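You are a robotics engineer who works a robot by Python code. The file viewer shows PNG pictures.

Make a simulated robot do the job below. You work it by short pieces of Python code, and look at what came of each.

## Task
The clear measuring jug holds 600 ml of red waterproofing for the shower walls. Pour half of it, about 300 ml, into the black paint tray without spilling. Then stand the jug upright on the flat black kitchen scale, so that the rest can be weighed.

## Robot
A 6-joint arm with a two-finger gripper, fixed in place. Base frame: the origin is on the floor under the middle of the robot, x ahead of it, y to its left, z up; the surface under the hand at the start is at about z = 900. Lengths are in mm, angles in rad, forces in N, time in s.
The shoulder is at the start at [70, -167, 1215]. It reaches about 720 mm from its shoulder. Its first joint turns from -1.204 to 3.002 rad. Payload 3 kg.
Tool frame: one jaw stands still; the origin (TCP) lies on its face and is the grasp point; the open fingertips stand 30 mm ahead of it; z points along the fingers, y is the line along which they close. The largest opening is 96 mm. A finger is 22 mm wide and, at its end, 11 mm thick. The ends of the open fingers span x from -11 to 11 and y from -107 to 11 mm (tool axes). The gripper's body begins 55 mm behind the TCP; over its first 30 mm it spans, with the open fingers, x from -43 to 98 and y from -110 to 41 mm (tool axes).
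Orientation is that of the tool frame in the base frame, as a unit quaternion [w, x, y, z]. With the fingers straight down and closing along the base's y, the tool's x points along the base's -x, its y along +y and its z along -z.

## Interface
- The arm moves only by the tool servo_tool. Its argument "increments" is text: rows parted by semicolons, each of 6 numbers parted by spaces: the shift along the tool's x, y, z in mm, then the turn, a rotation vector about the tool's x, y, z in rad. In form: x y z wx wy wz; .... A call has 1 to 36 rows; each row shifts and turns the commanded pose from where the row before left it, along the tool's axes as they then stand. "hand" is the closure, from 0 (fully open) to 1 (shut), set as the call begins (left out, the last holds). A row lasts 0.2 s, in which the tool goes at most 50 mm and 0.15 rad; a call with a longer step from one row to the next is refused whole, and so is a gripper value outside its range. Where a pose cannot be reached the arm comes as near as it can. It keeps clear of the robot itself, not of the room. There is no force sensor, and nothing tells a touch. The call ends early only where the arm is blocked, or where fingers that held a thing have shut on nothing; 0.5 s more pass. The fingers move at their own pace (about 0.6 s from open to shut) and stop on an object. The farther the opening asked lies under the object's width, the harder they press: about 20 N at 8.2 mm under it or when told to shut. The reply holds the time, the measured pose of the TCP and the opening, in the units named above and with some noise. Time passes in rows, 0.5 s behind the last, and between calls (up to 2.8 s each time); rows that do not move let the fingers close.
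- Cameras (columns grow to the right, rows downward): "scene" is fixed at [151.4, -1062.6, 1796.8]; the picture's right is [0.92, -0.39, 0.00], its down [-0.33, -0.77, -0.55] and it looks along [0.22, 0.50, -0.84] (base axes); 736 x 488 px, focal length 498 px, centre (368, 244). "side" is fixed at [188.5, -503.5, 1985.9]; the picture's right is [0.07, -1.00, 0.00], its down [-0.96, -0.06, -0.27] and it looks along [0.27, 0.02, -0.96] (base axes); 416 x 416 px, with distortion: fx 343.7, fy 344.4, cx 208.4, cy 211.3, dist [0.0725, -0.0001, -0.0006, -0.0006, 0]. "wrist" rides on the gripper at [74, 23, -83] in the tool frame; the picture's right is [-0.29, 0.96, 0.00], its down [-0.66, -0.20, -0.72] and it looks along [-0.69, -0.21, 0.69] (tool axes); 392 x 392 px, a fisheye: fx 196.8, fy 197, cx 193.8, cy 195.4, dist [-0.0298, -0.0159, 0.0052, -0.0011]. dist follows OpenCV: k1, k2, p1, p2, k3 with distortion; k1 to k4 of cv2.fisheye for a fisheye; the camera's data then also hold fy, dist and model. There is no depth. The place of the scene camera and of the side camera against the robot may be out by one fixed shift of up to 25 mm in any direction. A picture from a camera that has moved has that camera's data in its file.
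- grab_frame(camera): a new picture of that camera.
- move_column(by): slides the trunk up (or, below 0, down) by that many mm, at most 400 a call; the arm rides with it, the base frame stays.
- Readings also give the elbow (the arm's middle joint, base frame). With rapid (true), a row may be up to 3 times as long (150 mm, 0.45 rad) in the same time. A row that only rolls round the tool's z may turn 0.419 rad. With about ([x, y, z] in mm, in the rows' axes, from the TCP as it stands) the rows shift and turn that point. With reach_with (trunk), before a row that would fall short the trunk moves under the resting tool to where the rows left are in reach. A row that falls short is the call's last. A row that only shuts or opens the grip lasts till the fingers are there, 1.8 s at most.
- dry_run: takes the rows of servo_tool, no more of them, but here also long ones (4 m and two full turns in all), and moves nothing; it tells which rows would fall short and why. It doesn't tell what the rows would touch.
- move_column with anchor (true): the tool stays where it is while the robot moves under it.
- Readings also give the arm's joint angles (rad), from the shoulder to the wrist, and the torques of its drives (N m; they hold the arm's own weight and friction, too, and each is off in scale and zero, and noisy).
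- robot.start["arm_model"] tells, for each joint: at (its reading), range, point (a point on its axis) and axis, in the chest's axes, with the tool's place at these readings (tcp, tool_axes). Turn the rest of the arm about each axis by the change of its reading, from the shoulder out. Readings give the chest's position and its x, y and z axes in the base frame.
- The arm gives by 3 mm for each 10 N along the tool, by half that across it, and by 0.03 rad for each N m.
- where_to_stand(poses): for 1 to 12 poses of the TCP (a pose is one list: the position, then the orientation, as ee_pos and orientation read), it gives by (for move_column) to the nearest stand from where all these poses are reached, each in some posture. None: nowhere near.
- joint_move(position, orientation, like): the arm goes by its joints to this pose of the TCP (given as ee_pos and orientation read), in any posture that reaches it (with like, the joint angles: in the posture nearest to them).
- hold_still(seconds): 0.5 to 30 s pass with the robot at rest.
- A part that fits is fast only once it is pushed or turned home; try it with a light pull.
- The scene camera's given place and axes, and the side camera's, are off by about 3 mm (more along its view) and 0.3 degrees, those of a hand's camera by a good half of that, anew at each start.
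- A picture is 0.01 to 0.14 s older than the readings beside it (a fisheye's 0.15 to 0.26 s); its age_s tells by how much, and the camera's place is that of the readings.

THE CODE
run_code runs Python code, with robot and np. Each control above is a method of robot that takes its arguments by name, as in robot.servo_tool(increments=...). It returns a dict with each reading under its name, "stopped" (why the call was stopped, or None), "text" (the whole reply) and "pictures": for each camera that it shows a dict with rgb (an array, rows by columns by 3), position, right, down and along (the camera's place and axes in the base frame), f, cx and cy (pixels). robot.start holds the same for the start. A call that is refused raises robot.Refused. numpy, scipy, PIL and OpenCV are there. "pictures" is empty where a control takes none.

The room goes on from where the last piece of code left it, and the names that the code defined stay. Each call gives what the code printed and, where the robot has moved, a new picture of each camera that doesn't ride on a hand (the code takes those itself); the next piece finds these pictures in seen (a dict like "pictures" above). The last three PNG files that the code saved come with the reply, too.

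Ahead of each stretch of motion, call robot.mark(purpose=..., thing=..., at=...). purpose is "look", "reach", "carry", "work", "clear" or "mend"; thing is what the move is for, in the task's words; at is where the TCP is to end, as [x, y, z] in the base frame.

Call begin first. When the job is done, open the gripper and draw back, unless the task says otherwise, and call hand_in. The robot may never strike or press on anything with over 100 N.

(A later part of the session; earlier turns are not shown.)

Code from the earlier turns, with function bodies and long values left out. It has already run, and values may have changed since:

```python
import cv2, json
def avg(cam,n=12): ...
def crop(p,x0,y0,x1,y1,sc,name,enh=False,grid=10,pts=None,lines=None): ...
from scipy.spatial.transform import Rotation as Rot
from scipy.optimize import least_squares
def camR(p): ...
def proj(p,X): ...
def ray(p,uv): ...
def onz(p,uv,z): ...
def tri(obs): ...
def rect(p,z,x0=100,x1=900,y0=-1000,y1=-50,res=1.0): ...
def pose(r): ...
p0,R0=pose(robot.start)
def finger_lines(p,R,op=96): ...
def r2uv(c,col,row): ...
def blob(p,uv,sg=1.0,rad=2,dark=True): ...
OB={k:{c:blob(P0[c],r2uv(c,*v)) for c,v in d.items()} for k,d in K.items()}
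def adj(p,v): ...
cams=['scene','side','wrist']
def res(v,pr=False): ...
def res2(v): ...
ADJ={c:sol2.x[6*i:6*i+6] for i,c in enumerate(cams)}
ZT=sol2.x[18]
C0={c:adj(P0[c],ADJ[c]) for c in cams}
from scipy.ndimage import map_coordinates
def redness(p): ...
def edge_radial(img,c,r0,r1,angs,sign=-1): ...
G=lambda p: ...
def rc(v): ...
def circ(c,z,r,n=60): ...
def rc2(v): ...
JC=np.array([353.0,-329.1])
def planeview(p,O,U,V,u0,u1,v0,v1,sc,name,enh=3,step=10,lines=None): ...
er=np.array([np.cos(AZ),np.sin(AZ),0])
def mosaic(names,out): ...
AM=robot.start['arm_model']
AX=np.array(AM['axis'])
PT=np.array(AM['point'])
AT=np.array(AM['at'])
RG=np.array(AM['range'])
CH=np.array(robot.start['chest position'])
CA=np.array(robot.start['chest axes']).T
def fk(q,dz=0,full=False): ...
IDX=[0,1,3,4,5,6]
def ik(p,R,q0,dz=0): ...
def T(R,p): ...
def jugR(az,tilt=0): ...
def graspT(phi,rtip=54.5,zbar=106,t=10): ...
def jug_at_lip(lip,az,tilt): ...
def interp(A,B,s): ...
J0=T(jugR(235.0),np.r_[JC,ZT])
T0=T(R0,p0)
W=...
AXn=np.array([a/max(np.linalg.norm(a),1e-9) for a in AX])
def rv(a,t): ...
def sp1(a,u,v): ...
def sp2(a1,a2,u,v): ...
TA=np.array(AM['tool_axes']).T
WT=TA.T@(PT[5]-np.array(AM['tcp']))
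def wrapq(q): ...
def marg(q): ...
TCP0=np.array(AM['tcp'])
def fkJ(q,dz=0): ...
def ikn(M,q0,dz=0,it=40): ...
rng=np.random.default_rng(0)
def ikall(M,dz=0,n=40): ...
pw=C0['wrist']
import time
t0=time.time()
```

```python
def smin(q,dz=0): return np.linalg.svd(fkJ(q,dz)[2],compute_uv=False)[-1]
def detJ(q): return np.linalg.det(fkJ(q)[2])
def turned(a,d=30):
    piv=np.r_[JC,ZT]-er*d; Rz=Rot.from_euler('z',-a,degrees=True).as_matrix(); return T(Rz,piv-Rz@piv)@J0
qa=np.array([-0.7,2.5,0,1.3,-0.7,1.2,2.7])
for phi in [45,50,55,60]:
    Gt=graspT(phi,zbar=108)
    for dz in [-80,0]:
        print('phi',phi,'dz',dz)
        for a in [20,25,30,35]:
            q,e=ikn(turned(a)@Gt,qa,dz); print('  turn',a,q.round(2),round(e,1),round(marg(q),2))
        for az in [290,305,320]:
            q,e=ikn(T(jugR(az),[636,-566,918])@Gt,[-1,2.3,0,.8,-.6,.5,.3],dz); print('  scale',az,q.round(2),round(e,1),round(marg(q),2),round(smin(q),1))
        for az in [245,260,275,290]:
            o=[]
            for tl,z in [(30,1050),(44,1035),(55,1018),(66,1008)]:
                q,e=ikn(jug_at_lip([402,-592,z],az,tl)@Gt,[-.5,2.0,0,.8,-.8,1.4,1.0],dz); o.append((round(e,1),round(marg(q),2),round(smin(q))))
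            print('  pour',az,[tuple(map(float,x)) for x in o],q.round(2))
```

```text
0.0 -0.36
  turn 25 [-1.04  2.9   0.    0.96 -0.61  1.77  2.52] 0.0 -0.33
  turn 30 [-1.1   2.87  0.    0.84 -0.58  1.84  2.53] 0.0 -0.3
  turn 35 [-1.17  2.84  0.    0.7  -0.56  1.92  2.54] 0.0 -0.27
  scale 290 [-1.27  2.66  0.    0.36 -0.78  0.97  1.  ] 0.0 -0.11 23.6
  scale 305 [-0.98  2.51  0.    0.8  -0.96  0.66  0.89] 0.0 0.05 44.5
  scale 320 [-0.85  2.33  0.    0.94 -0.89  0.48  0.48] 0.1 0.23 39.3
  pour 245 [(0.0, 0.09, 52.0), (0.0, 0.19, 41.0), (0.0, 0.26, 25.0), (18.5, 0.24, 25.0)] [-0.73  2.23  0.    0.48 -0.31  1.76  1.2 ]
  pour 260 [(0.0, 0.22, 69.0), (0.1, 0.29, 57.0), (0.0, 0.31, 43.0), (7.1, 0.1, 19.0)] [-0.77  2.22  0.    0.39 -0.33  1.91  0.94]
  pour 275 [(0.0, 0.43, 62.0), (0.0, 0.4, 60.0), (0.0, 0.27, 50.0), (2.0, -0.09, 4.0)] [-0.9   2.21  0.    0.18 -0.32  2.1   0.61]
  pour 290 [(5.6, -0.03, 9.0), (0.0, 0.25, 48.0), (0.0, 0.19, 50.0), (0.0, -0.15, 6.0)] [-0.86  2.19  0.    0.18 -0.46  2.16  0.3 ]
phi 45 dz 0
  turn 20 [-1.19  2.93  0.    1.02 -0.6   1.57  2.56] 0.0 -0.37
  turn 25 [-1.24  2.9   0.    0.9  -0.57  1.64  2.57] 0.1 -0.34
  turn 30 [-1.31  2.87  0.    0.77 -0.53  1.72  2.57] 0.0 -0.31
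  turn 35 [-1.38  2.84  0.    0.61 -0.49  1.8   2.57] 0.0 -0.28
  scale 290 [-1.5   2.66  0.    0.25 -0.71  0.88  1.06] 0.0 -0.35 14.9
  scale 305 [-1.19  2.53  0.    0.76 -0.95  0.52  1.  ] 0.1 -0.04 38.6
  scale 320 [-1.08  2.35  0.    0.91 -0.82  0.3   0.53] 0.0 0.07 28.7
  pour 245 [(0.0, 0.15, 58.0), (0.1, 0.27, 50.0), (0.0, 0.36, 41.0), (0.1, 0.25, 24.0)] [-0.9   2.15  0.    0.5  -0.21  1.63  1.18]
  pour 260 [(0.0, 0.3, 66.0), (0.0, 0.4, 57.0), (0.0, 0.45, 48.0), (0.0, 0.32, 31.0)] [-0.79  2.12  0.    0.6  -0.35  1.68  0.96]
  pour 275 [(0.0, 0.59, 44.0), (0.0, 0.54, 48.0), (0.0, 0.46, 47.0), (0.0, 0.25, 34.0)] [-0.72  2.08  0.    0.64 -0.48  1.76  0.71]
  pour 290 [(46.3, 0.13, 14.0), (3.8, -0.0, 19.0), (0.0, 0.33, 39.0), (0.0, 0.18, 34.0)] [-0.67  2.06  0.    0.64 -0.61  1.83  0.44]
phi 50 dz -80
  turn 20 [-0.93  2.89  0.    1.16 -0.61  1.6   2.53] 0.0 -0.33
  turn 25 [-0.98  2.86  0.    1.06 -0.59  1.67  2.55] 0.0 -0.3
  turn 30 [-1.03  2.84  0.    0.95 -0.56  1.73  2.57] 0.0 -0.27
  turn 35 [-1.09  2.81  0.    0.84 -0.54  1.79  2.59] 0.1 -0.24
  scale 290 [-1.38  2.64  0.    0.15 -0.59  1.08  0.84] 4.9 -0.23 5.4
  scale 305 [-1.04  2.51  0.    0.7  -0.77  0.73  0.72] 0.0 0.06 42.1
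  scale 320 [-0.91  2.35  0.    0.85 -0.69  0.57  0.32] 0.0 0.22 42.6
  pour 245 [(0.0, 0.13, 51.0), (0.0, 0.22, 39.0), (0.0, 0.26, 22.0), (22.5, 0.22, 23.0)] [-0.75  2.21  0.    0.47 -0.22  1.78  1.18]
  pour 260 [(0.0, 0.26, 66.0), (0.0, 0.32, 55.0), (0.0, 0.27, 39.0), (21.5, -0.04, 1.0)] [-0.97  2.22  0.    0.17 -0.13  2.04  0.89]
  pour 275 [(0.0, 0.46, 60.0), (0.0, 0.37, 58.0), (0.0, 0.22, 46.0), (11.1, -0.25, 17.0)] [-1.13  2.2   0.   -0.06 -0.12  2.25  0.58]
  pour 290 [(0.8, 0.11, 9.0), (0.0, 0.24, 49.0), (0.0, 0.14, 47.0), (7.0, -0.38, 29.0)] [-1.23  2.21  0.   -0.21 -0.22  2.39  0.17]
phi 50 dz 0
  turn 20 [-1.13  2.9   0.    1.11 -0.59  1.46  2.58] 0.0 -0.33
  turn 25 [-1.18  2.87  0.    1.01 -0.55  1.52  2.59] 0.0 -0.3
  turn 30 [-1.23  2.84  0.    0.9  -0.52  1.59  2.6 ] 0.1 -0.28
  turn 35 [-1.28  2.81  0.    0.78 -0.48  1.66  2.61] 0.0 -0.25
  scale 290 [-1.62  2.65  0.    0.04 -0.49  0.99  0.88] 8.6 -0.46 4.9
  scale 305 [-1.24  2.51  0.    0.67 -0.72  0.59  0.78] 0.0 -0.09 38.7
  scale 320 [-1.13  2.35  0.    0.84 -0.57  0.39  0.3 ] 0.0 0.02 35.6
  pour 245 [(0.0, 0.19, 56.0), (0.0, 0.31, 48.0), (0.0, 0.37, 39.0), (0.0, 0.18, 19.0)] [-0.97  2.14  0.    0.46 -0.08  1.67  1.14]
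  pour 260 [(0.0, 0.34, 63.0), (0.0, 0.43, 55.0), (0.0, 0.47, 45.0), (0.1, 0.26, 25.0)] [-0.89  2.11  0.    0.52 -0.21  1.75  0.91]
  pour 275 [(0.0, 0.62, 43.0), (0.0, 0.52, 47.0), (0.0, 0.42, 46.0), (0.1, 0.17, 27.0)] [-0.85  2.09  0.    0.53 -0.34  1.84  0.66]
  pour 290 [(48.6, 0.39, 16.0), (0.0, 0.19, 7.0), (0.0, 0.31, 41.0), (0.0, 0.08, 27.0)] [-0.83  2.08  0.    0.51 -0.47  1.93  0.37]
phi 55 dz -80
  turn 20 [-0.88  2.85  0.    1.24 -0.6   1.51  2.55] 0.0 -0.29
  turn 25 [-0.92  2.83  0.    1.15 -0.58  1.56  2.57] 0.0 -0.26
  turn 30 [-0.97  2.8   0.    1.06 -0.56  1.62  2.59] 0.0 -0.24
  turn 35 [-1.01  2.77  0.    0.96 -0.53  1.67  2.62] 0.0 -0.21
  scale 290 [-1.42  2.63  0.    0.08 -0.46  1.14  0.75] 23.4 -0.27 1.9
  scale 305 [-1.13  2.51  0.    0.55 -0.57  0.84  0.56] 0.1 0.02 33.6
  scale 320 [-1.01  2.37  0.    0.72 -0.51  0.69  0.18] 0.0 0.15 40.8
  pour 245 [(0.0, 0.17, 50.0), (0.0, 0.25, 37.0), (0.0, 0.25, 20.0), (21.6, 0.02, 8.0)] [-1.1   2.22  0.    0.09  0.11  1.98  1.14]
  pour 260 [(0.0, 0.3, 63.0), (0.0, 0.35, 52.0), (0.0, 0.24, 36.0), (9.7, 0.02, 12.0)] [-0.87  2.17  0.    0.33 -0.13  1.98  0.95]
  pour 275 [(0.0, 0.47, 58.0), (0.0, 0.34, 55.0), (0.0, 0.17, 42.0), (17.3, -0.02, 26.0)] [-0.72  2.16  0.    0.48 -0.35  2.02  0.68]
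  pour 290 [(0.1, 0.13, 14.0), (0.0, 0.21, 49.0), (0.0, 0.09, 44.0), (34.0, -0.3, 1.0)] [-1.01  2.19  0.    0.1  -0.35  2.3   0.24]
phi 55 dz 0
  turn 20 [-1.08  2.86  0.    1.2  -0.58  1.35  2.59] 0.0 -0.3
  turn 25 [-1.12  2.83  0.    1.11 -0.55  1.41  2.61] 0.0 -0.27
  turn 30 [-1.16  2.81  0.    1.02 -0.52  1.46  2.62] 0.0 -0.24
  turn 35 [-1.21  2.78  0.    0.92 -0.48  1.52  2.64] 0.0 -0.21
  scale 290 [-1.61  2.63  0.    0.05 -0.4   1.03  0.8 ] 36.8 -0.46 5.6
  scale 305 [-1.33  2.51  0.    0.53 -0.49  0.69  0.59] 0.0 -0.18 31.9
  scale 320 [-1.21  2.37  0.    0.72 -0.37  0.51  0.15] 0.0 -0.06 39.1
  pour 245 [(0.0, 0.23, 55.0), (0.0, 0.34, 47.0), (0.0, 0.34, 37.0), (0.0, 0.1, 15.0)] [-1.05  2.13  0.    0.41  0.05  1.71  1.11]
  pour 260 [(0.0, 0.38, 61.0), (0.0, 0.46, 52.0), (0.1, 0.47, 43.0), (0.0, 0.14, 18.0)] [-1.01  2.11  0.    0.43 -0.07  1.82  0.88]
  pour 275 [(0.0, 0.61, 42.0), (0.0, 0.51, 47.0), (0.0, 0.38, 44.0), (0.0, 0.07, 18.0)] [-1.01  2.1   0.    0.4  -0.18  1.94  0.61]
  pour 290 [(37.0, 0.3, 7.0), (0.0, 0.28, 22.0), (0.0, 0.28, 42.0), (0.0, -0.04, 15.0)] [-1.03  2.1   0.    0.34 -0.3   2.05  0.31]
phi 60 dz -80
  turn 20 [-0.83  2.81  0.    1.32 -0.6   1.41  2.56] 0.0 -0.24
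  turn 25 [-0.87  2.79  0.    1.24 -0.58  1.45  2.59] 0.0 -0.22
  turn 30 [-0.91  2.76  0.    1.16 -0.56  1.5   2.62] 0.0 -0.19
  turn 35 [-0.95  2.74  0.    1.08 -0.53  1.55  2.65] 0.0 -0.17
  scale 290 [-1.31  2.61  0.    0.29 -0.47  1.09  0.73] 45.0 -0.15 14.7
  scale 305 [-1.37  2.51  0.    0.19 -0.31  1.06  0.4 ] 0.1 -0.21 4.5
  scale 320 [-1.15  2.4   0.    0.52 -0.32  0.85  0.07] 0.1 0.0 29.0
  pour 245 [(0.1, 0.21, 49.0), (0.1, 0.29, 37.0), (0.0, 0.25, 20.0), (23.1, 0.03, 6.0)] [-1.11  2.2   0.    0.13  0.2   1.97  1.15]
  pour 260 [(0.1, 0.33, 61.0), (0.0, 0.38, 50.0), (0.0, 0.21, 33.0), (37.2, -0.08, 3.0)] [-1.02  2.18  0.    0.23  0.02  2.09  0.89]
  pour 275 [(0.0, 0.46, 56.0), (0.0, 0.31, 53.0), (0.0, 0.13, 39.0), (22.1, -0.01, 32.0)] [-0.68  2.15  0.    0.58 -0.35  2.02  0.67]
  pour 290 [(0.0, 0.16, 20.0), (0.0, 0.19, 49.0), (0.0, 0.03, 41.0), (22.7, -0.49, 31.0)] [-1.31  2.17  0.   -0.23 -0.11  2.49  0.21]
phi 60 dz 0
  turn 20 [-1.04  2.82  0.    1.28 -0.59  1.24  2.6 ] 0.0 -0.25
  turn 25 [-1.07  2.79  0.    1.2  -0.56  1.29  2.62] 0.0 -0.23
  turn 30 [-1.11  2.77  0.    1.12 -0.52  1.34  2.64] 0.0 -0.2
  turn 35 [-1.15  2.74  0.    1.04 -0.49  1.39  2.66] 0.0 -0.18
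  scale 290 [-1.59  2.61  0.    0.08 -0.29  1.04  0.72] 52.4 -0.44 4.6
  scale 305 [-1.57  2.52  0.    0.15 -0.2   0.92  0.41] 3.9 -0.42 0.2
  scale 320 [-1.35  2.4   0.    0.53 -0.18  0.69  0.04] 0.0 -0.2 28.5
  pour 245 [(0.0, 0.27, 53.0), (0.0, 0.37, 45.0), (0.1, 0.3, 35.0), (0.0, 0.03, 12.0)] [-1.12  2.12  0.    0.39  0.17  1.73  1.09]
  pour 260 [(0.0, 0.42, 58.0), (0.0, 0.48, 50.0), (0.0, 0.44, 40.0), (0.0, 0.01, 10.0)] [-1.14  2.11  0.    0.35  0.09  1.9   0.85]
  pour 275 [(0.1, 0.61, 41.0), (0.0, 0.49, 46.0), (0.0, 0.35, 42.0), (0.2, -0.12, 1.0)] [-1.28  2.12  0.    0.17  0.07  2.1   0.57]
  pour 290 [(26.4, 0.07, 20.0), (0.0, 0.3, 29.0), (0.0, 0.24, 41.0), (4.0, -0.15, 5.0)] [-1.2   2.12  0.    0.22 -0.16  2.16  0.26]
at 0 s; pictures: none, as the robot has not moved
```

```python
FL=T(Rot.from_euler('z',180,degrees=True).as_matrix(),[0,-20,0])
def quat(M): q=Rot.from_matrix(M[:3,:3]).as_quat(); return [float(q[3]),float(q[0]),float(q[1]),float(q[2])]
def pl(M): return [float(x) for x in M[:3,3]]+quat(M)
qb=np.array([0.44,-0.17,0,1.08,-0.79,-2.,-1.01])
for flip in [0,1]:
  for phi in [35,45,55]:
    for zb in [85,108]:
        Gt=graspT(phi,zbar=zb)@(FL if flip else np.eye(4))
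        q,e=ikn(J0@Gt,qb+[0,0,0,0,0,0,3.14*flip],145); print(flip,phi,zb,q.round(2),round(e,1),round(marg(q),2), robot.where_to_stand(poses=[pl(J0@Gt)])['text'].replace('\n',' ')[:90])
for phi in [45]:
    Gt=graspT(phi,zbar=95)
    for az in [220,235,250,265,280]:
        print('pour',az)
        for tl,z in [(30,1050),(44,1035),(66,1008)]:
            print('   ',tl,[(q.round(2).tolist(),round(float(marg(q)),2)) for q in ikall(jug_at_lip([402,-592,z],az,tl)@Gt,145,60) if marg(q)>-0.1 and q[1]<1.5])
```

```text
0 35 85 [ 0.54 -0.17  0.    0.72 -0.86 -1.95 -0.85] 0.0 0.06 by: None
0 35 108 [ 0.52 -0.18  0.    0.85 -0.9  -2.01 -0.94] 0.1 -0.0 by: None
0 45 85 [ 0.45 -0.16  0.    0.97 -0.76 -1.93 -0.94] 0.0 0.08 by: None
0 45 108 [ 0.44 -0.16  0.    1.07 -0.79 -1.99 -1.  ] 0.0 0.02 by: None
0 55 85 [ 0.37 -0.13  0.    1.16 -0.62 -1.9  -0.99] 0.0 0.1 by: None
0 55 108 [ 0.37 -0.13  0.    1.24 -0.64 -1.97 -1.04] 0.0 0.04 by: None
1 35 85 [ 0.64 -0.14  0.    0.56 -0.81 -1.89  2.33] 0.0 0.11 by: None
1 35 108 [ 0.61 -0.15  0.    0.71 -0.85 -1.97  2.24] 0.0 0.04 by: None
1 45 85 [ 0.53 -0.13  0.    0.85 -0.72 -1.89  2.22] 0.1 0.12 by: None
1 45 108 [ 0.52 -0.13  0.    0.96 -0.75 -1.96  2.16] 0.0 0.05 by: None
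1 55 85 [ 0.44 -0.09  0.    1.06 -0.58 -1.87  2.17] 0.0 0.13 by: 100.0
1 55 108 [ 0.44 -0.09  0.    1.15 -0.6  -1.94  2.12] 0.0 0.06 by: None
pour 220
    30 []
    44 []
    66 [([1.14, 0.74, 0.0, 0.48, 0.64, -1.63, -1.31], 0.38), ([1.31, 0.72, 0.0, 0.23, 0.53, -1.54, -1.39], 0.19)]
pour 235
    30 [([0.99, 0.41, 0.0, 0.61, -0.04, -1.71, -1.32], 0.3)]
    44 [([0.91, 0.55, 0.0, 0.84, 0.32, -1.82, -1.33], 0.18), ([0.95, 0.77, 0.0, 0.64, -2.74, 1.72, 1.58], 0.12)]
    66 [([1.01, 0.93, 0.0, 0.37, -2.34, 1.67, 1.36], 0.34), ([0.87, 0.81, 0.0, 0.86, 0.88, -1.81, -1.38], 0.19)]
pour 250
    30 [([0.61, 0.47, 0.0, 1.25, 0.13, -1.93, -1.46], 0.08), ([0.62, 0.76, 0.0, 1.13, -2.8, 1.85, 1.54], 0.07)]
    44 [([0.65, 0.88, 0.0, 1.01, -2.48, 1.81, 1.48], 0.19), ([0.61, 0.66, 0.0, 1.3, 0.55, -1.96, -1.41], 0.04)]
    66 [([0.84, 0.98, 0.0, 0.56, -2.21, 1.79, 1.19], 0.21), ([0.72, 0.88, 0.0, 1.04, 1.05, -1.91, -1.52], 0.1)]
pour 265
    30 [([0.34, 0.94, 0.0, 1.41, -2.5, 1.79, 1.47], 0.21), ([0.31, 0.63, 0.0, 1.65, 0.36, -1.96, -1.54], 0.04)]
    44 [([0.4, 1.04, 0.0, 1.23, -2.21, 1.78, 1.35], 0.23), ([0.34, 0.86, 0.0, 1.61, 0.85, -1.94, -1.46], 0.07)]
    66 [([0.72, 1.03, 0.0, 0.67, -2.13, 1.89, 0.98], 0.12), ([0.6, 0.96, 0.0, 1.15, 1.18, -1.98, -1.7], 0.03)]
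pour 280
    30 [([-0.03, 1.28, 0.0, 1.59, -2.12, 1.5, 1.43], 0.5), ([-0.12, 1.09, 0.0, 1.96, 0.82, -1.68, -1.42], 0.33)]
    44 [([-0.11, 1.37, 0.0, 1.83, 1.33, -1.52, -1.49], 0.49), ([0.07, 1.29, 0.0, 1.37, -1.87, 1.58, 1.2], 0.43)]
    66 [([0.63, 1.08, 0.0, 0.73, -2.1, 1.96, 0.73], 0.05), ([0.5, 1.03, 0.0, 1.22, 1.27, -2.03, -1.93], -0.02)]
at 0 s; pictures: scene, side
```

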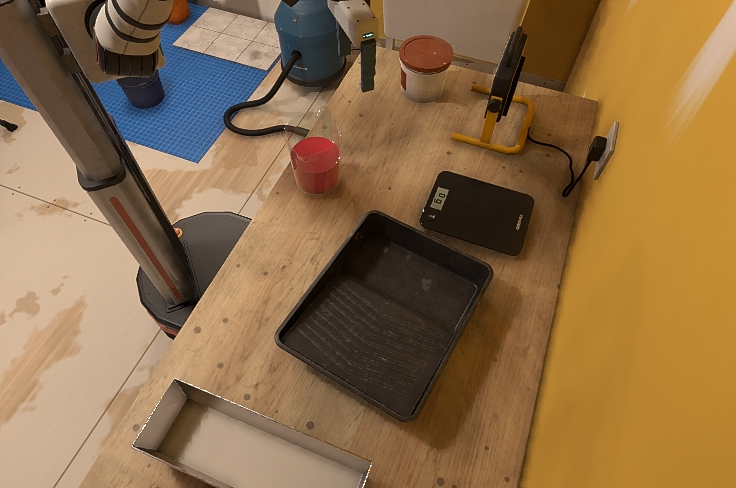

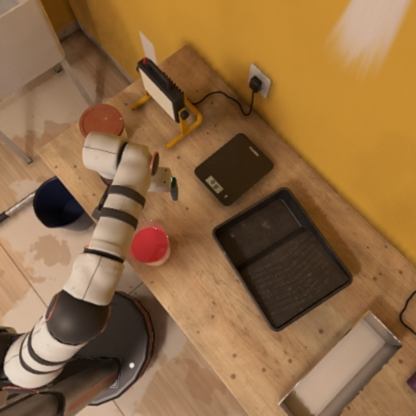

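```python
def graspV(phi,rtip,ztip,t=10):
    s,c=np.sin(np.radians(phi)),np.cos(np.radians(phi)); zt=np.array([c,0,-s]); xt=np.array([s,0,c])
    return T(np.stack([xt,np.cross(zt,xt),zt],1),np.array([-rtip,-t,ztip])-30*zt)
qa=np.array([-0.65,2.49,0,1.81,-0.8,.74,2.4])
for flip in [0,1]:
  for phi in [72,76,80,84]:
    Gt=graspV(phi,64.5,70)@(FL if flip else np.eye(4))
    for dz in [-200,-100,-30,40]:
        q,e=ikn(J0@Gt,qa-[0,0,0,0,0,0,3.14*flip],dz); print(flip,phi,dz,q.round(2),round(e,1),round(marg(q),2))
q=AT.copy()
for j4 in [0.05,0.2,0.4,0.6]:
    b=[]
    for j5 in np.linspace(-3,3,13):
        q[3]=j4;q[4]=j5; f=fk(q,0,True)[2]; b.append(round(np.linalg.norm(f[5]-f[1])))
    print(j4,b)
for phi in [76,80]:
  Gt=graspV(phi,64.5,70)
  for off in [20,30,40,50]:
    c=np.array([633,-563])-off*np.array([.82,-.57])
    print(phi,off,[(q.round(2).tolist(),round(float(marg(q)),2)) for q in ikall(T(jugR(328),[*c,918])@Gt,-20,30) if marg(q)>-0.1])
```

```text
0 72 -200 [-0.29  2.78  0.    1.57 -0.62  1.47  2.23] 0.0 -0.21
0 72 -100 [-0.47  2.73  0.    1.72 -0.71  1.19  2.38] 0.0 -0.16
0 72 -30 [-0.65  2.72  0.    1.73 -0.77  1.    2.46] 0.0 -0.16
0 72 40 [-0.87  2.75  0.    1.69 -0.79  0.83  2.51] 0.0 -0.18
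0 76 -200 [-0.26  2.72  0.    1.59 -0.62  1.44  2.23] 0.0 -0.16
0 76 -100 [-0.43  2.66  0.    1.74 -0.73  1.16  2.37] 0.0 -0.09
0 76 -30 [-0.61  2.65  0.    1.76 -0.8   0.97  2.45] 0.1 -0.08
0 76 40 [-0.83  2.67  0.    1.72 -0.82  0.79  2.5 ] 0.1 -0.11
0 80 -200 [-0.22  2.66  0.    1.62 -0.63  1.42  2.23] 0.0 -0.1
0 80 -100 [-0.39  2.58  0.    1.76 -0.76  1.14  2.37] 0.0 -0.01
0 80 -30 [-0.58  2.57  0.    1.79 -0.83  0.95  2.44] 0.0 -0.0
0 80 40 [-0.8   2.6   0.    1.75 -0.85  0.75  2.48] 0.0 -0.03
0 84 -200 [-0.18  2.6   0.    1.64 -0.64  1.4   2.23] 0.0 -0.03
0 84 -100 [-0.35  2.5   0.    1.79 -0.79  1.13  2.37] 0.0 0.07
0 84 -30 [-0.54  2.48  0.    1.81 -0.87  0.93  2.43] 0.0 0.08
0 84 40 [-0.77  2.51  0.    1.77 -0.89  0.72  2.46] 0.0 0.05
1 72 -200 [-0.35  2.77  0.    1.47 -0.62  1.49 -0.95] 0.0 -0.21
1 72 -100 [-0.52  2.72  0.    1.62 -0.71  1.21 -0.81] 0.0 -0.15
1 72 -30 [-0.69  2.71  0.    1.64 -0.75  1.03 -0.74] 0.0 -0.15
1 72 40 [-0.9   2.73  0.    1.6  -0.76  0.86 -0.69] 0.0 -0.17
1 76 -200 [-0.32  2.72  0.    1.5  -0.62  1.46 -0.95] 0.0 -0.15
1 76 -100 [-0.48  2.65  0.    1.65 -0.72  1.18 -0.82] 0.0 -0.09
1 76 -30 [-0.65  2.64  0.    1.67 -0.77  0.99 -0.75] 0.0 -0.08
1 76 40 [-0.87  2.67  0.    1.63 -0.78  0.82 -0.71] 0.0 -0.1
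1 80 -200 [-0.28  2.66  0.    1.52 -0.62  1.43 -0.96] 0.0 -0.1
1 80 -100 [-0.44  2.58  0.    1.67 -0.74  1.16 -0.83] 0.0 -0.02
1 80 -30 [-0.62  2.57  0.    1.7  -0.79  0.97 -0.77] 0.1 -0.0
1 80 40 [-0.84  2.59  0.    1.66 -0.8   0.78 -0.74] 0.0 -0.03
1 84 -200 [-0.25  2.6   0.    1.54 -0.62  1.41 -0.96] 0.0 -0.04
1 84 -100 [-0.4   2.51  0.    1.7  -0.76  1.14 -0.84] 0.0 0.06
1 84 -30 [-0.58  2.49  0.    1.72 -0.82  0.94 -0.78] 0.0 0.08
1 84 40 [-0.8   2.52  0.    1.69 -0.82  0.75 -0.76] 0.0 0.05
0.05 [528, 527, 527, 527, 527, 528, 528, 529, 530, 530, 530, 529, 529]
0.2 [529, 527, 525, 524, 525, 527, 530, 533, 535, 536, 535, 533, 531]
0.4 [526, 521, 517, 516, 518, 522, 528, 533, 537, 539, 538, 534, 529]
0.6 [518, 510, 505, 503, 506, 512, 520, 528, 534, 536, 535, 530, 522]
76 20 []
76 30 []
76 40 []
76 50 [([1.25, 0.78, 0.0, 0.48, -2.88, 1.57, -0.14], -0.01), ([-1.18, 2.57, 0.0, 0.65, 2.9, -1.02, -3.04], -0.04), ([1.21, 0.57, 0.0, 0.63, 0.18, -1.65, -3.06], -0.06), ([-1.22, 2.36, 0.0, 0.5, -0.22, 1.1, -0.15], -0.07)]
80 20 []
80 30 []
80 40 []
80 50 []
at 0 s; pictures: none, as the robot has not moved
```

```python
E=onz(C0['scene'],[[360,53],[250,222],[160,365]],ZT); print(E)
ed_=(E[2]-E[0])[:2]; ed_/=np.linalg.norm(ed_); en=np.array([-ed_[1],ed_[0]]); print(en,(JC-E[0,:2])@en)
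TRAY=np.array([[410,-502],[568,-722],[297,-917],[137,-697]],np.float32); SCALE=np.array([[615,-430],[766,-581],[650,-696],[499,-545]],np.float32)
def clear(c): return ((np.array(c)-E[0,:2])@en-48, -cv2.pointPolygonTest(TRAY,(float(c[0]),float(c[1])),True)-53, -cv2.pointPolygonTest(SCALE,(float(c[0]),float(c[1])),True)-50)
G1=graspV(86,64.5,70); G2=graspT(48,zbar=108); d0=np.sign(detJ(AT))
out=[]
for dz in [0,-60]:
  for x in range(220,541,20):
    for y in range(-560,-319,20):
        cl=clear((x,y))
        if cl[0]<35 or min(cl[1:])<18: continue
        for az in range(205,331,10):
            Jm=T(jugR(az),[x,y,ZT]); q1,e1=ikn(Jm@G1,qa-[0,0,0,0,0,0,np.radians(az-235)],dz,15)
            if e1>.2 or marg(q1)<0.06 or np.sign(detJ(q1))!=d0: continue
            q2,e2=ikn(Jm@G2,q1,dz,15)
            if e2>.2 or marg(q2)<0.06 or np.sign(detJ(q2))!=d0: continue
            out.append((round(np.hypot(x-353,y+329)+np.hypot(x-400,y+480)),dz,x,y,az,round(min(marg(q1),marg(q2)),2),round(min(smin(q1),smin(q2))),q1.round(2),q2.round(2)))
out.sort(key=lambda o:o[0]); print(len(out))
for az in range(205,331,10):
    for o in [o for o in out if o[4]==az][:3]: print(*o)
```

```text
[[ 621.619   55.653  899.171]
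 [ 176.423 -387.938  899.171]
 [ -60.823 -631.58   899.171]]
[ 0.71  -0.705] 80.50264224305221
43
243 -60 300 -460 205 0.06 29 [-0.14  1.81  0.    1.47 -1.35  1.51  2.61] [-0.93  2.5   0.    1.06 -0.9   1.64  2.48]
260 -60 300 -480 205 0.09 29 [-0.15  1.8   0.    1.4  -1.36  1.52  2.54] [-0.96  2.47  0.    0.99 -0.92  1.66  2.42]
260 0 300 -480 215 0.07 5 [-0.14  1.62  0.    1.47 -1.56  1.49  2.44] [-1.02  2.49  0.    1.17 -0.98  1.43  2.46]
260 -60 300 -480 215 0.09 8 [ 0.04  1.65  0.    1.47 -1.54  1.67  2.43] [-0.84  2.48  0.    1.21 -1.04  1.56  2.43]
162 -60 400 -420 295 0.09 30 [-0.11  1.85  0.    1.72 -1.38  1.4   1.29] [-0.35  2.47  0.    2.19 -1.83  1.07  2.21]
180 -60 420 -400 305 0.12 32 [-0.22  1.99  0.    1.72 -1.26  1.27  1.12] [-0.32  2.44  0.    2.24 -1.92  1.01  2.13]
198 -60 440 -420 305 0.22 36 [-0.33  2.07  0.    1.59 -1.14  1.19  1.  ] [-0.32  2.35  0.    2.13 -1.93  1.02  2.  ]
225 -60 460 -420 305 0.09 52 [-0.44  2.18  0.    1.51 -1.    1.12  0.93] [-0.41  2.48  0.    2.04 -1.86  0.91  2.01]
209 -60 440 -380 315 0.22 22 [-0.3   2.1   0.    1.71 -1.15  1.16  0.94] [-0.26  2.35  0.    2.27 -2.01  0.99  1.99]
225 0 460 -420 315 0.32 24 [-0.57  2.11  0.    1.52 -1.07  0.98  0.77] [-0.51  2.25  0.    2.1  -2.24  0.91  2.05]
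228 0 460 -400 315 0.06 34 [-0.57  2.15  0.    1.58 -1.05  0.94  0.83] [-0.6   2.5   0.    2.13 -2.21  0.82  2.3 ]
233 -60 440 -340 325 0.13 12 [-0.3   2.15  0.    1.81 -1.12  1.1   0.85] [-0.22  2.37  0.    2.38 -2.08  0.92  1.98]
246 -60 460 -360 325 0.24 9 [-0.37  2.19  0.    1.68 -1.04  1.08  0.73] [-0.17  2.1   0.    2.27 -2.09  1.04  1.7 ]
259 0 480 -400 325 0.38 11 [-0.63  2.19  0.    1.5  -0.96  0.92  0.57] [-0.42  2.06  0.    2.1  -2.3   0.89  1.78]
at 0 s; pictures: none, as the robot has not moved
```

```python
def rin(z): return 52.7+(z-79.3)*0.07
gx=np.arange(-70,70,1.0)+.5; gz=np.arange(3,145,1.0)+.5
VX=np.stack(np.meshgrid(gx,gx,gz,indexing='ij'),-1).reshape(-1,3); VX=VX+rng.uniform(-.5,.5,VX.shape); VX=VX[np.hypot(VX[:,0],VX[:,1])<rin(VX[:,2])]
print('vol now',(VX[:,2]<79.3).sum()/1000,'full',len(VX)/1000,'level 300',np.sort(VX[:,2])[300000])
def vol(tl,lip): n=jugR(0,tl)[2]; return (VX@n<n@np.array(lip)).sum()/1000
for tl in range(40,72,2): print(tl,[round(vol(tl,[r,0,145])) for r in (57.3,63,68.5)])
def track(Ms,q,dz):
    Q=[];em=0
    for M in Ms:
        q,e=ikn(M,q,dz,25); Q.append(q); em=max(em,e)
    Q=np.array(Q); return Q,round(em,1),round(min(marg(q) for q in Q),2),round(min(smin(q)*np.sign(detJ(q))*d0 for q in Q))
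def seg(A,B,n=10): return [interp(A,B,s) for s in np.linspace(0,1,n+1)[1:]]
G2=graspT(47,zbar=108)
for dz in [0,-40]:
  for (x,y,az) in [(300,-480,212),(400,-420,295),(410,-425,298),(420,-420,302),(430,-425,303),(440,-420,307),(450,-430,308),(460,-440,310),(470,-450,310)]:
    for lip,azp in [((395,-588),262 if x==300 else 278),((420,-590),288)]:
        Jm=T(jugR(az),[x,y,ZT]); P1=jug_at_lip([*lip,1042],azp,35); P2=jug_at_lip([*lip,1005],azp,66); JS=T(jugR(318),[636,-566,918])
        q=ikn(J0@G1,qa,dz)[0]; o=[]
        for Ms in [[J@G1 for J in seg(J0,Jm)],seg(Jm@G1,Jm@G2),[J@G2 for J in seg(Jm,P1)],[J@G2 for J in seg(P1,P2)],[J@G2 for J in seg(P2,P1)+seg(P1,JS)]]:
            Q,*r=track(Ms,q,dz); q=Q[-1]; o.append(tuple(map(float,r)))
        print(dz,x,y,az,azp,o)
```

```text
vol now 600.552 full 1225.261 level 300 43.13773849134327
40 [770, 726, 685]
42 [740, 693, 649]
44 [708, 659, 612]
46 [674, 622, 572]
48 [639, 583, 531]
50 [601, 542, 486]
52 [560, 498, 439]
54 [517, 451, 392]
56 [472, 405, 345]
58 [426, 360, 301]
60 [382, 316, 258]
62 [339, 274, 219]
64 [298, 234, 181]
66 [258, 197, 147]
68 [220, 162, 115]
70 [185, 130, 87]
0 300 -480 212 262 [(0.0, 0.2, 16.0), (0.1, 0.06, 37.0), (0.0, 0.08, 61.0), (0.0, 0.33, 34.0), (0.0, 0.04, 33.0)]
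0 300 -480 212 288 [(0.0, 0.2, 16.0), (0.1, 0.06, 37.0), (0.1, 0.09, 9.0), (0.0, 0.12, 23.0), (0.1, 0.04, 9.0)]
0 400 -420 295 278 [(0.0, 0.15, 29.0), (0.0, -0.11, 25.0), (1.3, 0.07, -22.0), (0.0, -0.33, -39.0), (0.0, -0.32, -70.0)]
0 400 -420 295 288 [(0.0, 0.15, 29.0), (0.0, -0.11, 25.0), (20.4, 0.12, -3.0), (0.0, 0.12, 23.0), (0.1, 0.04, 9.0)]
0 410 -425 298 278 [(0.0, 0.15, 35.0), (0.0, -0.02, 27.0), (2.8, 0.17, 1.0), (0.0, 0.23, 29.0), (0.0, 0.04, 24.0)]
0 410 -425 298 288 [(0.0, 0.15, 35.0), (0.0, -0.02, 27.0), (16.8, 0.2, -10.0), (0.1, -0.33, -41.0), (0.0, -0.33, -70.0)]
0 420 -420 302 278 [(0.0, 0.15, 42.0), (0.0, -0.0, 30.0), (2.3, 0.19, 2.0), (0.0, 0.23, 29.0), (0.0, 0.04, 24.0)]
0 420 -420 302 288 [(0.0, 0.15, 42.0), (0.0, -0.0, 30.0), (18.4, 0.2, -17.0), (0.1, -0.33, -41.0), (0.0, -0.33, -70.0)]
0 430 -425 303 278 [(0.0, 0.15, 49.0), (0.0, 0.03, 36.0), (0.1, 0.21, 6.0), (0.0, 0.23, 29.0), (0.0, 0.04, 24.0)]
0 430 -425 303 288 [(0.0, 0.15, 49.0), (0.0, 0.03, 36.0), (12.1, 0.21, -22.0), (0.1, -0.33, -41.0), (0.0, -0.33, -70.0)]
0 440 -420 307 278 [(0.0, 0.14, 53.0), (0.0, 0.06, 35.0), (0.1, 0.24, 5.0), (0.0, 0.23, 29.0), (0.0, 0.04, 24.0)]
0 440 -420 307 288 [(0.0, 0.14, 53.0), (0.0, 0.06, 35.0), (18.2, 0.24, -16.0), (0.0, 0.12, 23.0), (0.1, 0.04, 9.0)]
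0 450 -430 308 278 [(0.0, 0.14, 55.0), (0.0, 0.15, 36.0), (0.1, 0.3, 11.0), (0.0, 0.23, 29.0), (0.0, 0.04, 24.0)]
0 450 -430 308 288 [(0.0, 0.14, 55.0), (0.0, 0.15, 36.0), (22.3, 0.21, -27.0), (0.1, -0.33, -41.0), (0.0, -0.33, -70.0)]
0 460 -440 310 278 [(0.0, 0.14, 57.0), (0.0, 0.26, 32.0), (0.1, 0.39, 11.0), (0.0, 0.23, 29.0), (0.0, 0.04, 24.0)]
0 460 -440 310 288 [(0.0, 0.14, 57.0), (0.0, 0.26, 32.0), (22.4, 0.24, -17.0), (0.0, 0.12, 23.0), (0.1, 0.04, 9.0)]
0 470 -450 310 278 [(0.0, 0.14, 58.0), (0.0, 0.27, 37.0), (0.0, 0.38, 19.0), (0.0, 0.23, 29.0), (0.0, 0.04, 24.0)]
0 470 -450 310 288 [(0.0, 0.14, 58.0), (0.0, 0.27, 37.0), (5.2, 0.21, -12.0), (0.1, -0.33, -41.0), (0.0, -0.33, -70.0)]
-40 300 -480 212 262 [(0.0, 0.21, 13.0), (0.1, 0.08, 36.0), (0.0, 0.09, 64.0), (0.0, 0.2, 29.0), (0.1, 0.16, 36.0)]
-40 300 -480 212 288 [(0.0, 0.21, 13.0), (0.1, 0.08, 36.0), (0.0, 0.1, 33.0), (0.7, -0.09, 1.0), (0.1, 0.1, 29.0)]
-40 400 -420 295 278 [(0.0, 0.16, 27.0), (0.0, 0.01, 21.0), (0.1, 0.2, 19.0), (0.0, 0.12, 32.0), (0.1, 0.16, 37.0)]
-40 400 -420 295 288 [(0.0, 0.16, 27.0), (0.0, 0.01, 21.0), (5.6, 0.23, -6.0), (0.7, -0.09, 1.0), (0.1, 0.1, 29.0)]
-40 410 -425 298 278 [(0.0, 0.16, 34.0), (0.0, 0.11, 22.0), (0.0, 0.29, 16.0), (0.0, 0.12, 32.0), (0.1, 0.16, 37.0)]
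-40 410 -425 298 288 [(0.0, 0.16, 34.0), (0.0, 0.11, 22.0), (7.4, 0.29, 2.0), (0.7, -0.09, 1.0), (0.1, 0.1, 29.0)]
-40 420 -420 302 278 [(0.0, 0.16, 41.0), (0.0, 0.15, 23.0), (0.1, 0.33, 15.0), (0.0, 0.12, 32.0), (0.1, 0.16, 37.0)]
-40 420 -420 302 288 [(0.0, 0.16, 41.0), (0.0, 0.15, 23.0), (7.2, 0.14, -20.0), (0.7, -0.09, 1.0), (0.1, 0.1, 29.0)]
-40 430 -425 303 278 [(0.0, 0.16, 48.0), (0.0, 0.18, 29.0), (0.1, 0.34, 20.0), (0.0, 0.12, 32.0), (0.1, 0.16, 37.0)]
-40 430 -425 303 288 [(0.0, 0.16, 48.0), (0.0, 0.18, 29.0), (5.8, -0.09, -29.0), (0.1, -0.42, -43.0), (0.1, -0.42, -68.0)]
-40 440 -420 307 278 [(0.0, 0.15, 53.0), (0.0, 0.23, 28.0), (0.1, 0.39, 17.0), (0.0, 0.12, 32.0), (0.1, 0.16, 37.0)]
-40 440 -420 307 288 [(0.0, 0.15, 53.0), (0.0, 0.23, 28.0), (7.6, 0.25, -11.0), (0.7, -0.09, 1.0), (0.1, 0.1, 29.0)]
-40 450 -430 308 278 [(0.0, 0.15, 56.0), (0.0, 0.31, 27.0), (0.1, 0.43, 19.0), (0.0, 0.12, 32.0), (0.1, 0.16, 37.0)]
-40 450 -430 308 288 [(0.0, 0.15, 56.0), (0.0, 0.31, 27.0), (6.8, -0.09, -29.0), (0.1, -0.42, -43.0), (0.1, -0.42, -68.0)]
-40 460 -440 310 278 [(0.0, 0.15, 58.0), (0.1, 0.44, 21.0), (0.0, 0.43, 15.0), (0.0, 0.12, 32.0), (0.1, 0.16, 37.0)]
-40 460 -440 310 288 [(0.0, 0.15, 58.0), (0.1, 0.44, 21.0), (7.2, 0.37, -7.0), (0.7, -0.09, 1.0), (0.1, 0.1, 29.0)]
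-40 470 -450 310 278 [(0.0, 0.15, 59.0), (0.0, 0.43, 27.0), (0.0, 0.43, 23.0), (0.0, 0.12, 32.0), (0.1, 0.16, 37.0)]
-40 470 -450 310 288 [(0.0, 0.15, 59.0), (0.0, 0.43, 27.0), (1.2, 0.4, 0.0), (0.7, -0.09, 1.0), (0.1, 0.1, 29.0)]
at 0 s; pictures: none, as the robot has not moved
```

```python
def rows_of(A,Ms):
    out=[]
    for M in Ms:
        D=np.linalg.inv(A)@M; out.append(np.r_[D[:3,3],Rot.from_matrix(D[:3,:3]).as_rotvec()]); A=M
    return np.array(out)
def txt(rows): return '; '.join(' '.join(f'{v:.3f}' for v in r[:3])+' '+' '.join(f'{v:.5f}' for v in r[3:]) for r in rows)
def ease(n): s=np.linspace(0,1,n+1)[1:]; return s*s*(3-2*s)
def eseg(A,B,n): return [interp(A,B,s) for s in ease(n)]
CMD=T0.copy(); LAST=robot.start; LOG=[]
def meas(r=None): return T(*pose(r or LAST)[::-1])
def dzn(): return LAST['chest position'][2]-CH[2]
def dry(Ms,A=None):
    r=rows_of(CMD if A is None else A,Ms); Q,*o=track(Ms,np.array(LAST['joint angles']),dzn())
    print('max step',np.linalg.norm(r[:,:3],axis=1).max().round(1),np.linalg.norm(r[:,3:],axis=1).max().round(3),'model',o,Q[-1].round(2),'dq',np.abs(np.diff(Q,axis=0)).max().round(2) if len(Q)>1 else 0)
    print(robot.dry_run(increments=txt(r))['text'])
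def go(Ms,hand=None,quiet=False):
    global CMD,LAST
    kw={} if hand is None else dict(hand=hand)
    r=robot.servo_tool(increments=txt(rows_of(CMD,Ms)),**kw); CMD=Ms[-1].copy(); LAST=r; M=meas(); LOG.append((CMD.copy(),r))
    if not quiet or r['stopped']: print(r['text'])
    print('t',r['t'],'stopped',r['stopped'],'err',(M[:3,3]-CMD[:3,3]).round(1),'rot(tool)',Rot.from_matrix(CMD[:3,:3].T@M[:3,:3]).as_rotvec().round(4),'w',r['grip_width']); return r
CT=R0.T@C0['wrist']['position']-R0.T@p0; 
WADJ=np.r_[R0.T@ADJ['wrist'][:3],R0.T@ADJ['wrist'][3:]]
def look(c,n=6):
    p=avg(c,n)
    if c=='wrist': R=meas()[:3,:3]; return adj(p,np.r_[R@WADJ[:3],R@WADJ[3:]])
    return adj(p,ADJ[c])
G1=graspV(84,65.5,70,t=9.5)
PRE=J0@graspV(85,73,168,t=17)
dry(eseg(T0,PRE,11)+eseg(PRE,J0@G1,8)); print(PRE[:3,3],(J0@G1)[:3,3])
```

```text
max step 19.7 0.131 model [np.float64(0.0), np.float64(0.01), 74] [-0.64  2.49  0.    1.8  -0.88  0.84  2.45] dq 0.08
every row is in reach
[ 382.445 -257.409 1097.057] [ 384.586 -267.428  999.007]
at 0 s; pictures: scene, side
```

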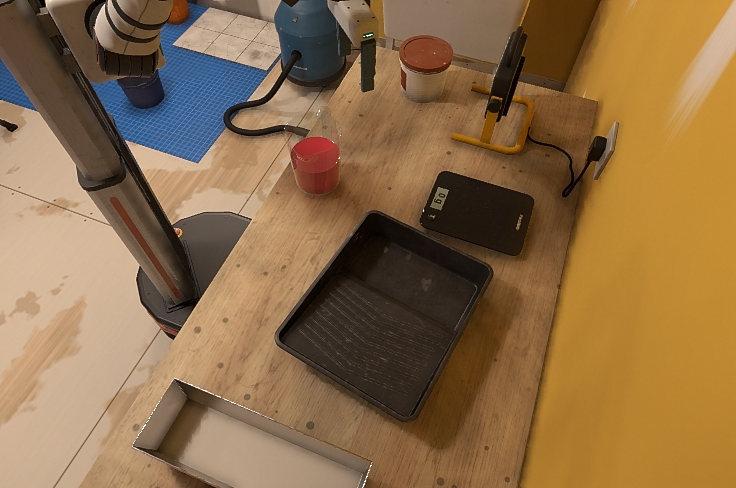

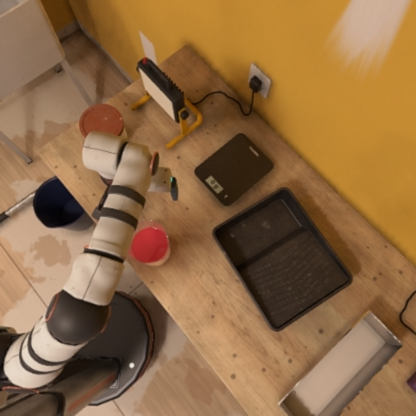

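```python
robot.mark(purpose='reach',thing='handle of the clear measuring jug',at=(J0@G1)[:3,3].round(1).tolist())
go(eseg(T0,PRE,11),hand=0.55)
C1={c:look(c,10) for c in cams}
print(C1['wrist']['position'],meas()@np.array([74,23,-83,1]))
def rout(z): return 48+10.5*z/145
def jug_lines(J,lev=79.3):
    L=[circ((0,0),145,58.5),circ((0,0),0,48)]
    if lev: L.append(circ((0,0),lev,rin(lev)))
    for t in (-10,10):
        L.append(np.array([[-r,t,z] for r,z in [(57,131),(85,131),(97,126),(102,114),(102,42),(88,42),(88,112),(84,117),(56,117)]]))
    L.append(np.array([[54,22,145],[69.5,0,145],[54,-22,145]]))
    return [l@J[:3,:3].T+J[:3,3] for l in L]
crop(C1['wrist'],0,0,392,392,2.5,'w.png',grid=20,lines=[proj(C1['wrist'],l) for l in jug_lines(J0)])
crop(C1['wrist'],100,20,260,180,6,'a.png',enh=2.5)
```

```text
t: 3.1
ee_pos: [381.9, -256.3, 1098.0]
orientation: [-0.037, -0.461, 0.886, -0.02]
grip_width: 42.8
joint angles: [-0.342, 2.529, 0.0, 1.824, -0.759, 1.087, 2.388]
joint torques: [12.18, 6.63, -0.47, -3.27, 0.64, -0.02, 0.02]
elbow: [164.9, -317.4, 1407.2]
joints allow a turn about the tool's z of: [0.524, -5.236]
trunk travel left (down, up): [-793.0, 147.0]
chest position: [0.6, -2.7, 1215.7]
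chest axes: [[1.0, 0.0, -0.0005], [0.0, 1.0, 0.0019], [0.0005, -0.0019, 1.0]]
t 3.1 stopped None err [-0.5  1.1  0.9] rot(tool) [ 0.001 -0.003  0.001] w 42.8
[ 324.53  -298.734 1187.023] [ 324.656 -297.708 1186.896    1.   ]
at 3 s; pictures: scene, side, w.png, a.png
```

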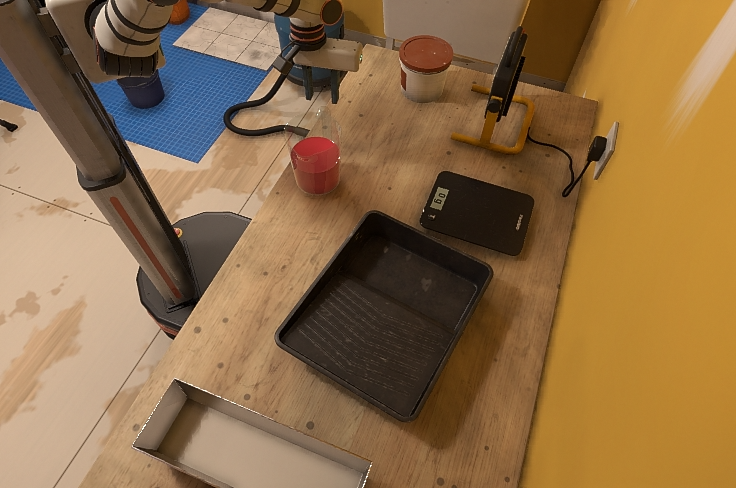

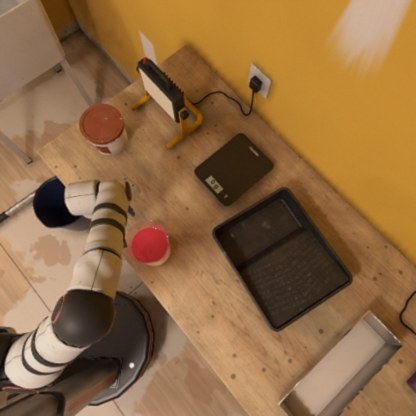

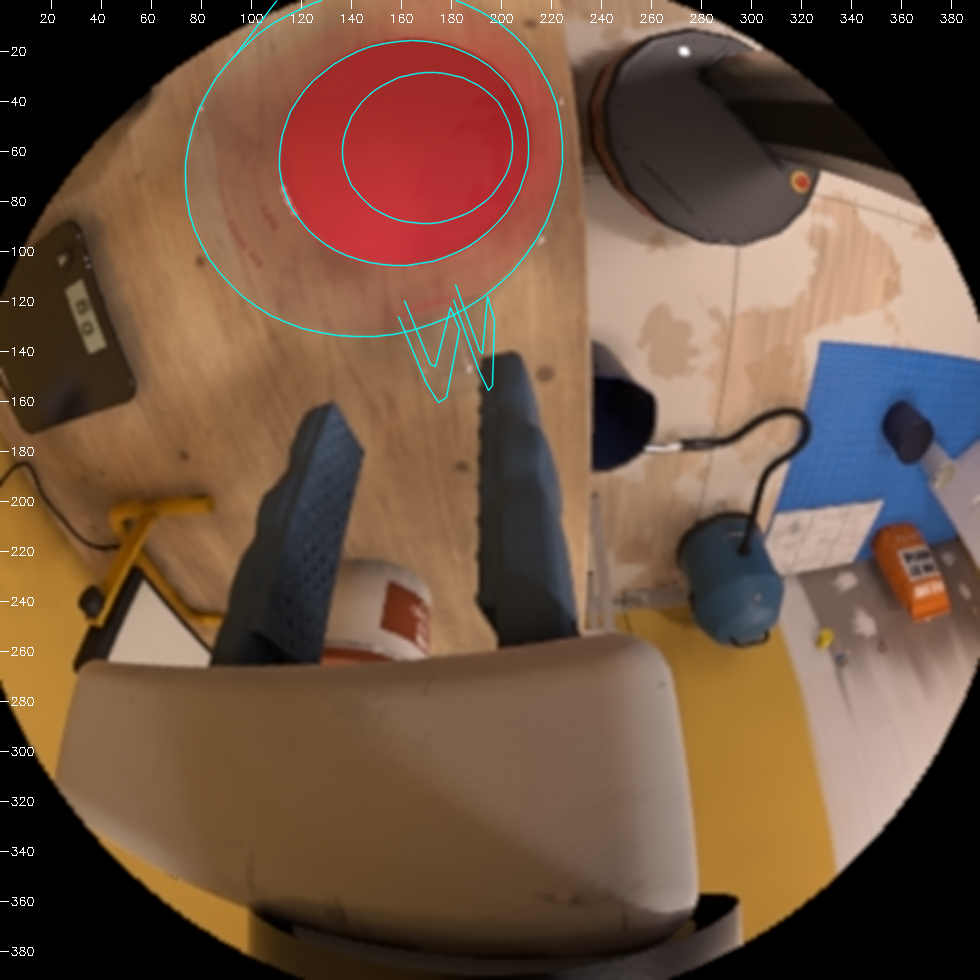

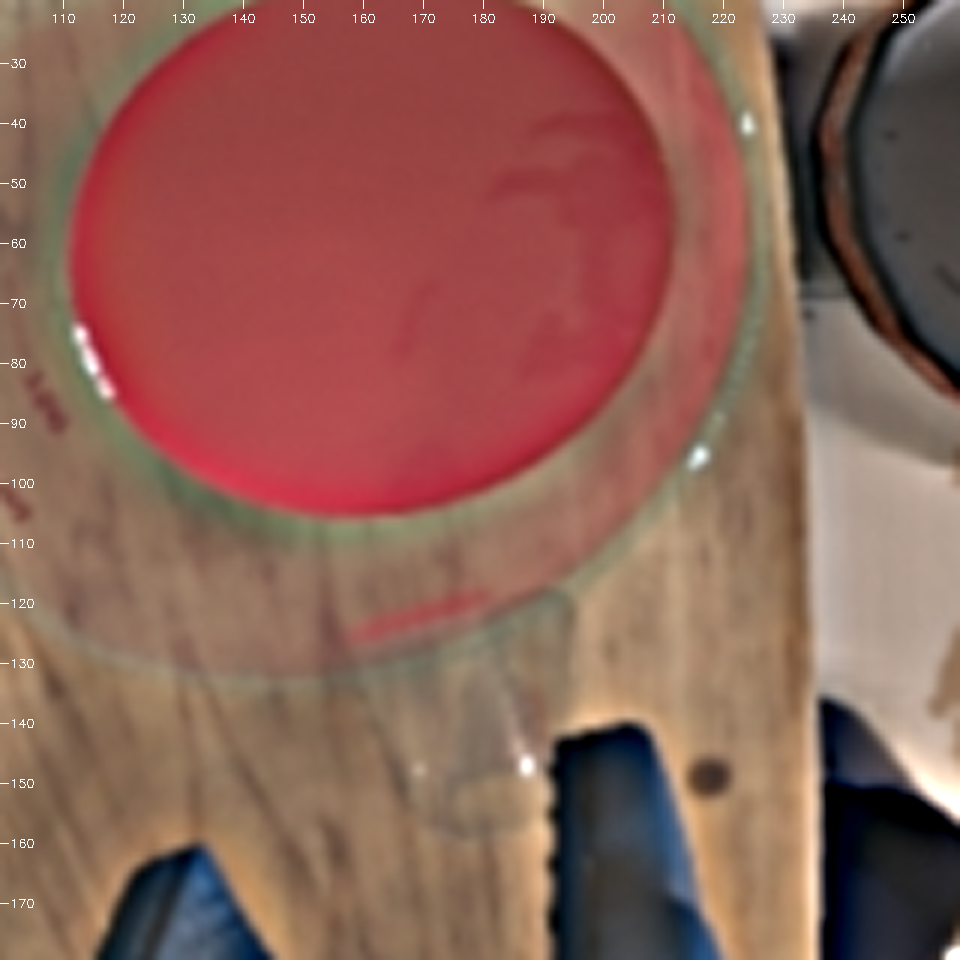

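```python
def liquid_edge(p,c,z,r,n=48,w=5):
    out=[]; img=G(p)
    for a in np.linspace(0,2*np.pi,n,endpoint=False):
        rs=np.arange(r-w,r+w,.1); uv=proj(p,np.stack([c[0]+rs*np.cos(a),c[1]+rs*np.sin(a),np.full(len(rs),z)],-1))
        v=map_coordinates(img,[uv[:,1],uv[:,0]],order=3,mode='nearest'); i=np.gradient(v).argmax()
        if 3<i<len(rs)-4: out.append(uv[i])
    return np.array(out)
ob=[(C0['wrist'],liquid_edge(C0['wrist'],JC,978.5,52.7)),(C1['wrist'],liquid_edge(C1['wrist'],JC,978.5,52.7))]
for p,e in ob:
    s=least_squares(lambda v:np.linalg.norm(onz(p,e,978.5)[:,:2]-v[:2],axis=1)-v[2],[*JC,52],loss='soft_l1',f_scale=.3); print(s.x)
for k in ['A','C','N','F','D']:
    Xk=onz(C0['scene'],OB[k]['scene'],ZT)[0]; u=proj(C1['wrist'],Xk); print(k,Xk,u,onz(C1['wrist'],blob(C1['wrist'],u,1.5),ZT)[0]-Xk)
er0=-J0[:3,0]; et0=-J0[:3,1]
planeview(C1['wrist'],np.r_[JC,1025],er0,et0,40,120,-35,35,8,'t1.png',enh=5)
planeview(C0['wrist'],np.r_[JC,1025],er0,et0,40,120,-35,35,8,'t2.png',enh=5)
mosaic(['t1.png','t2.png'],'w.png')
crop(C1['scene'],270,60,370,210,6,'a.png',enh=1.5,lines=[proj(C1['scene'],l) for l in finger_lines(*pose(LAST),42.8)])
crop(C1['side'],110,190,190,280,10,'b.png',enh=3)
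```

```text
[ 353.068 -329.149   52.917]
[ 352.257 -328.706   53.086]
A [ 491.851 -420.295  899.171] [ 79.41  103.948] [0.114 1.005 0.   ]
C [ 525.052 -175.473  899.171] [183.967 186.343] [ 0.163 -0.584  0.   ]
N [ 425.707 -179.598  899.171] [217.685 149.024] [-0.429  0.507  0.   ]
F [ 666.974 -376.659  899.171] [ 73.068 181.381] [1.182 0.288 0.   ]
D [ 762.948 -468.252  899.171] [ 40.067 188.105] [ 2.578 -0.568 -0.   ]
at 3 s; pictures: w.png, a.png, b.png
```

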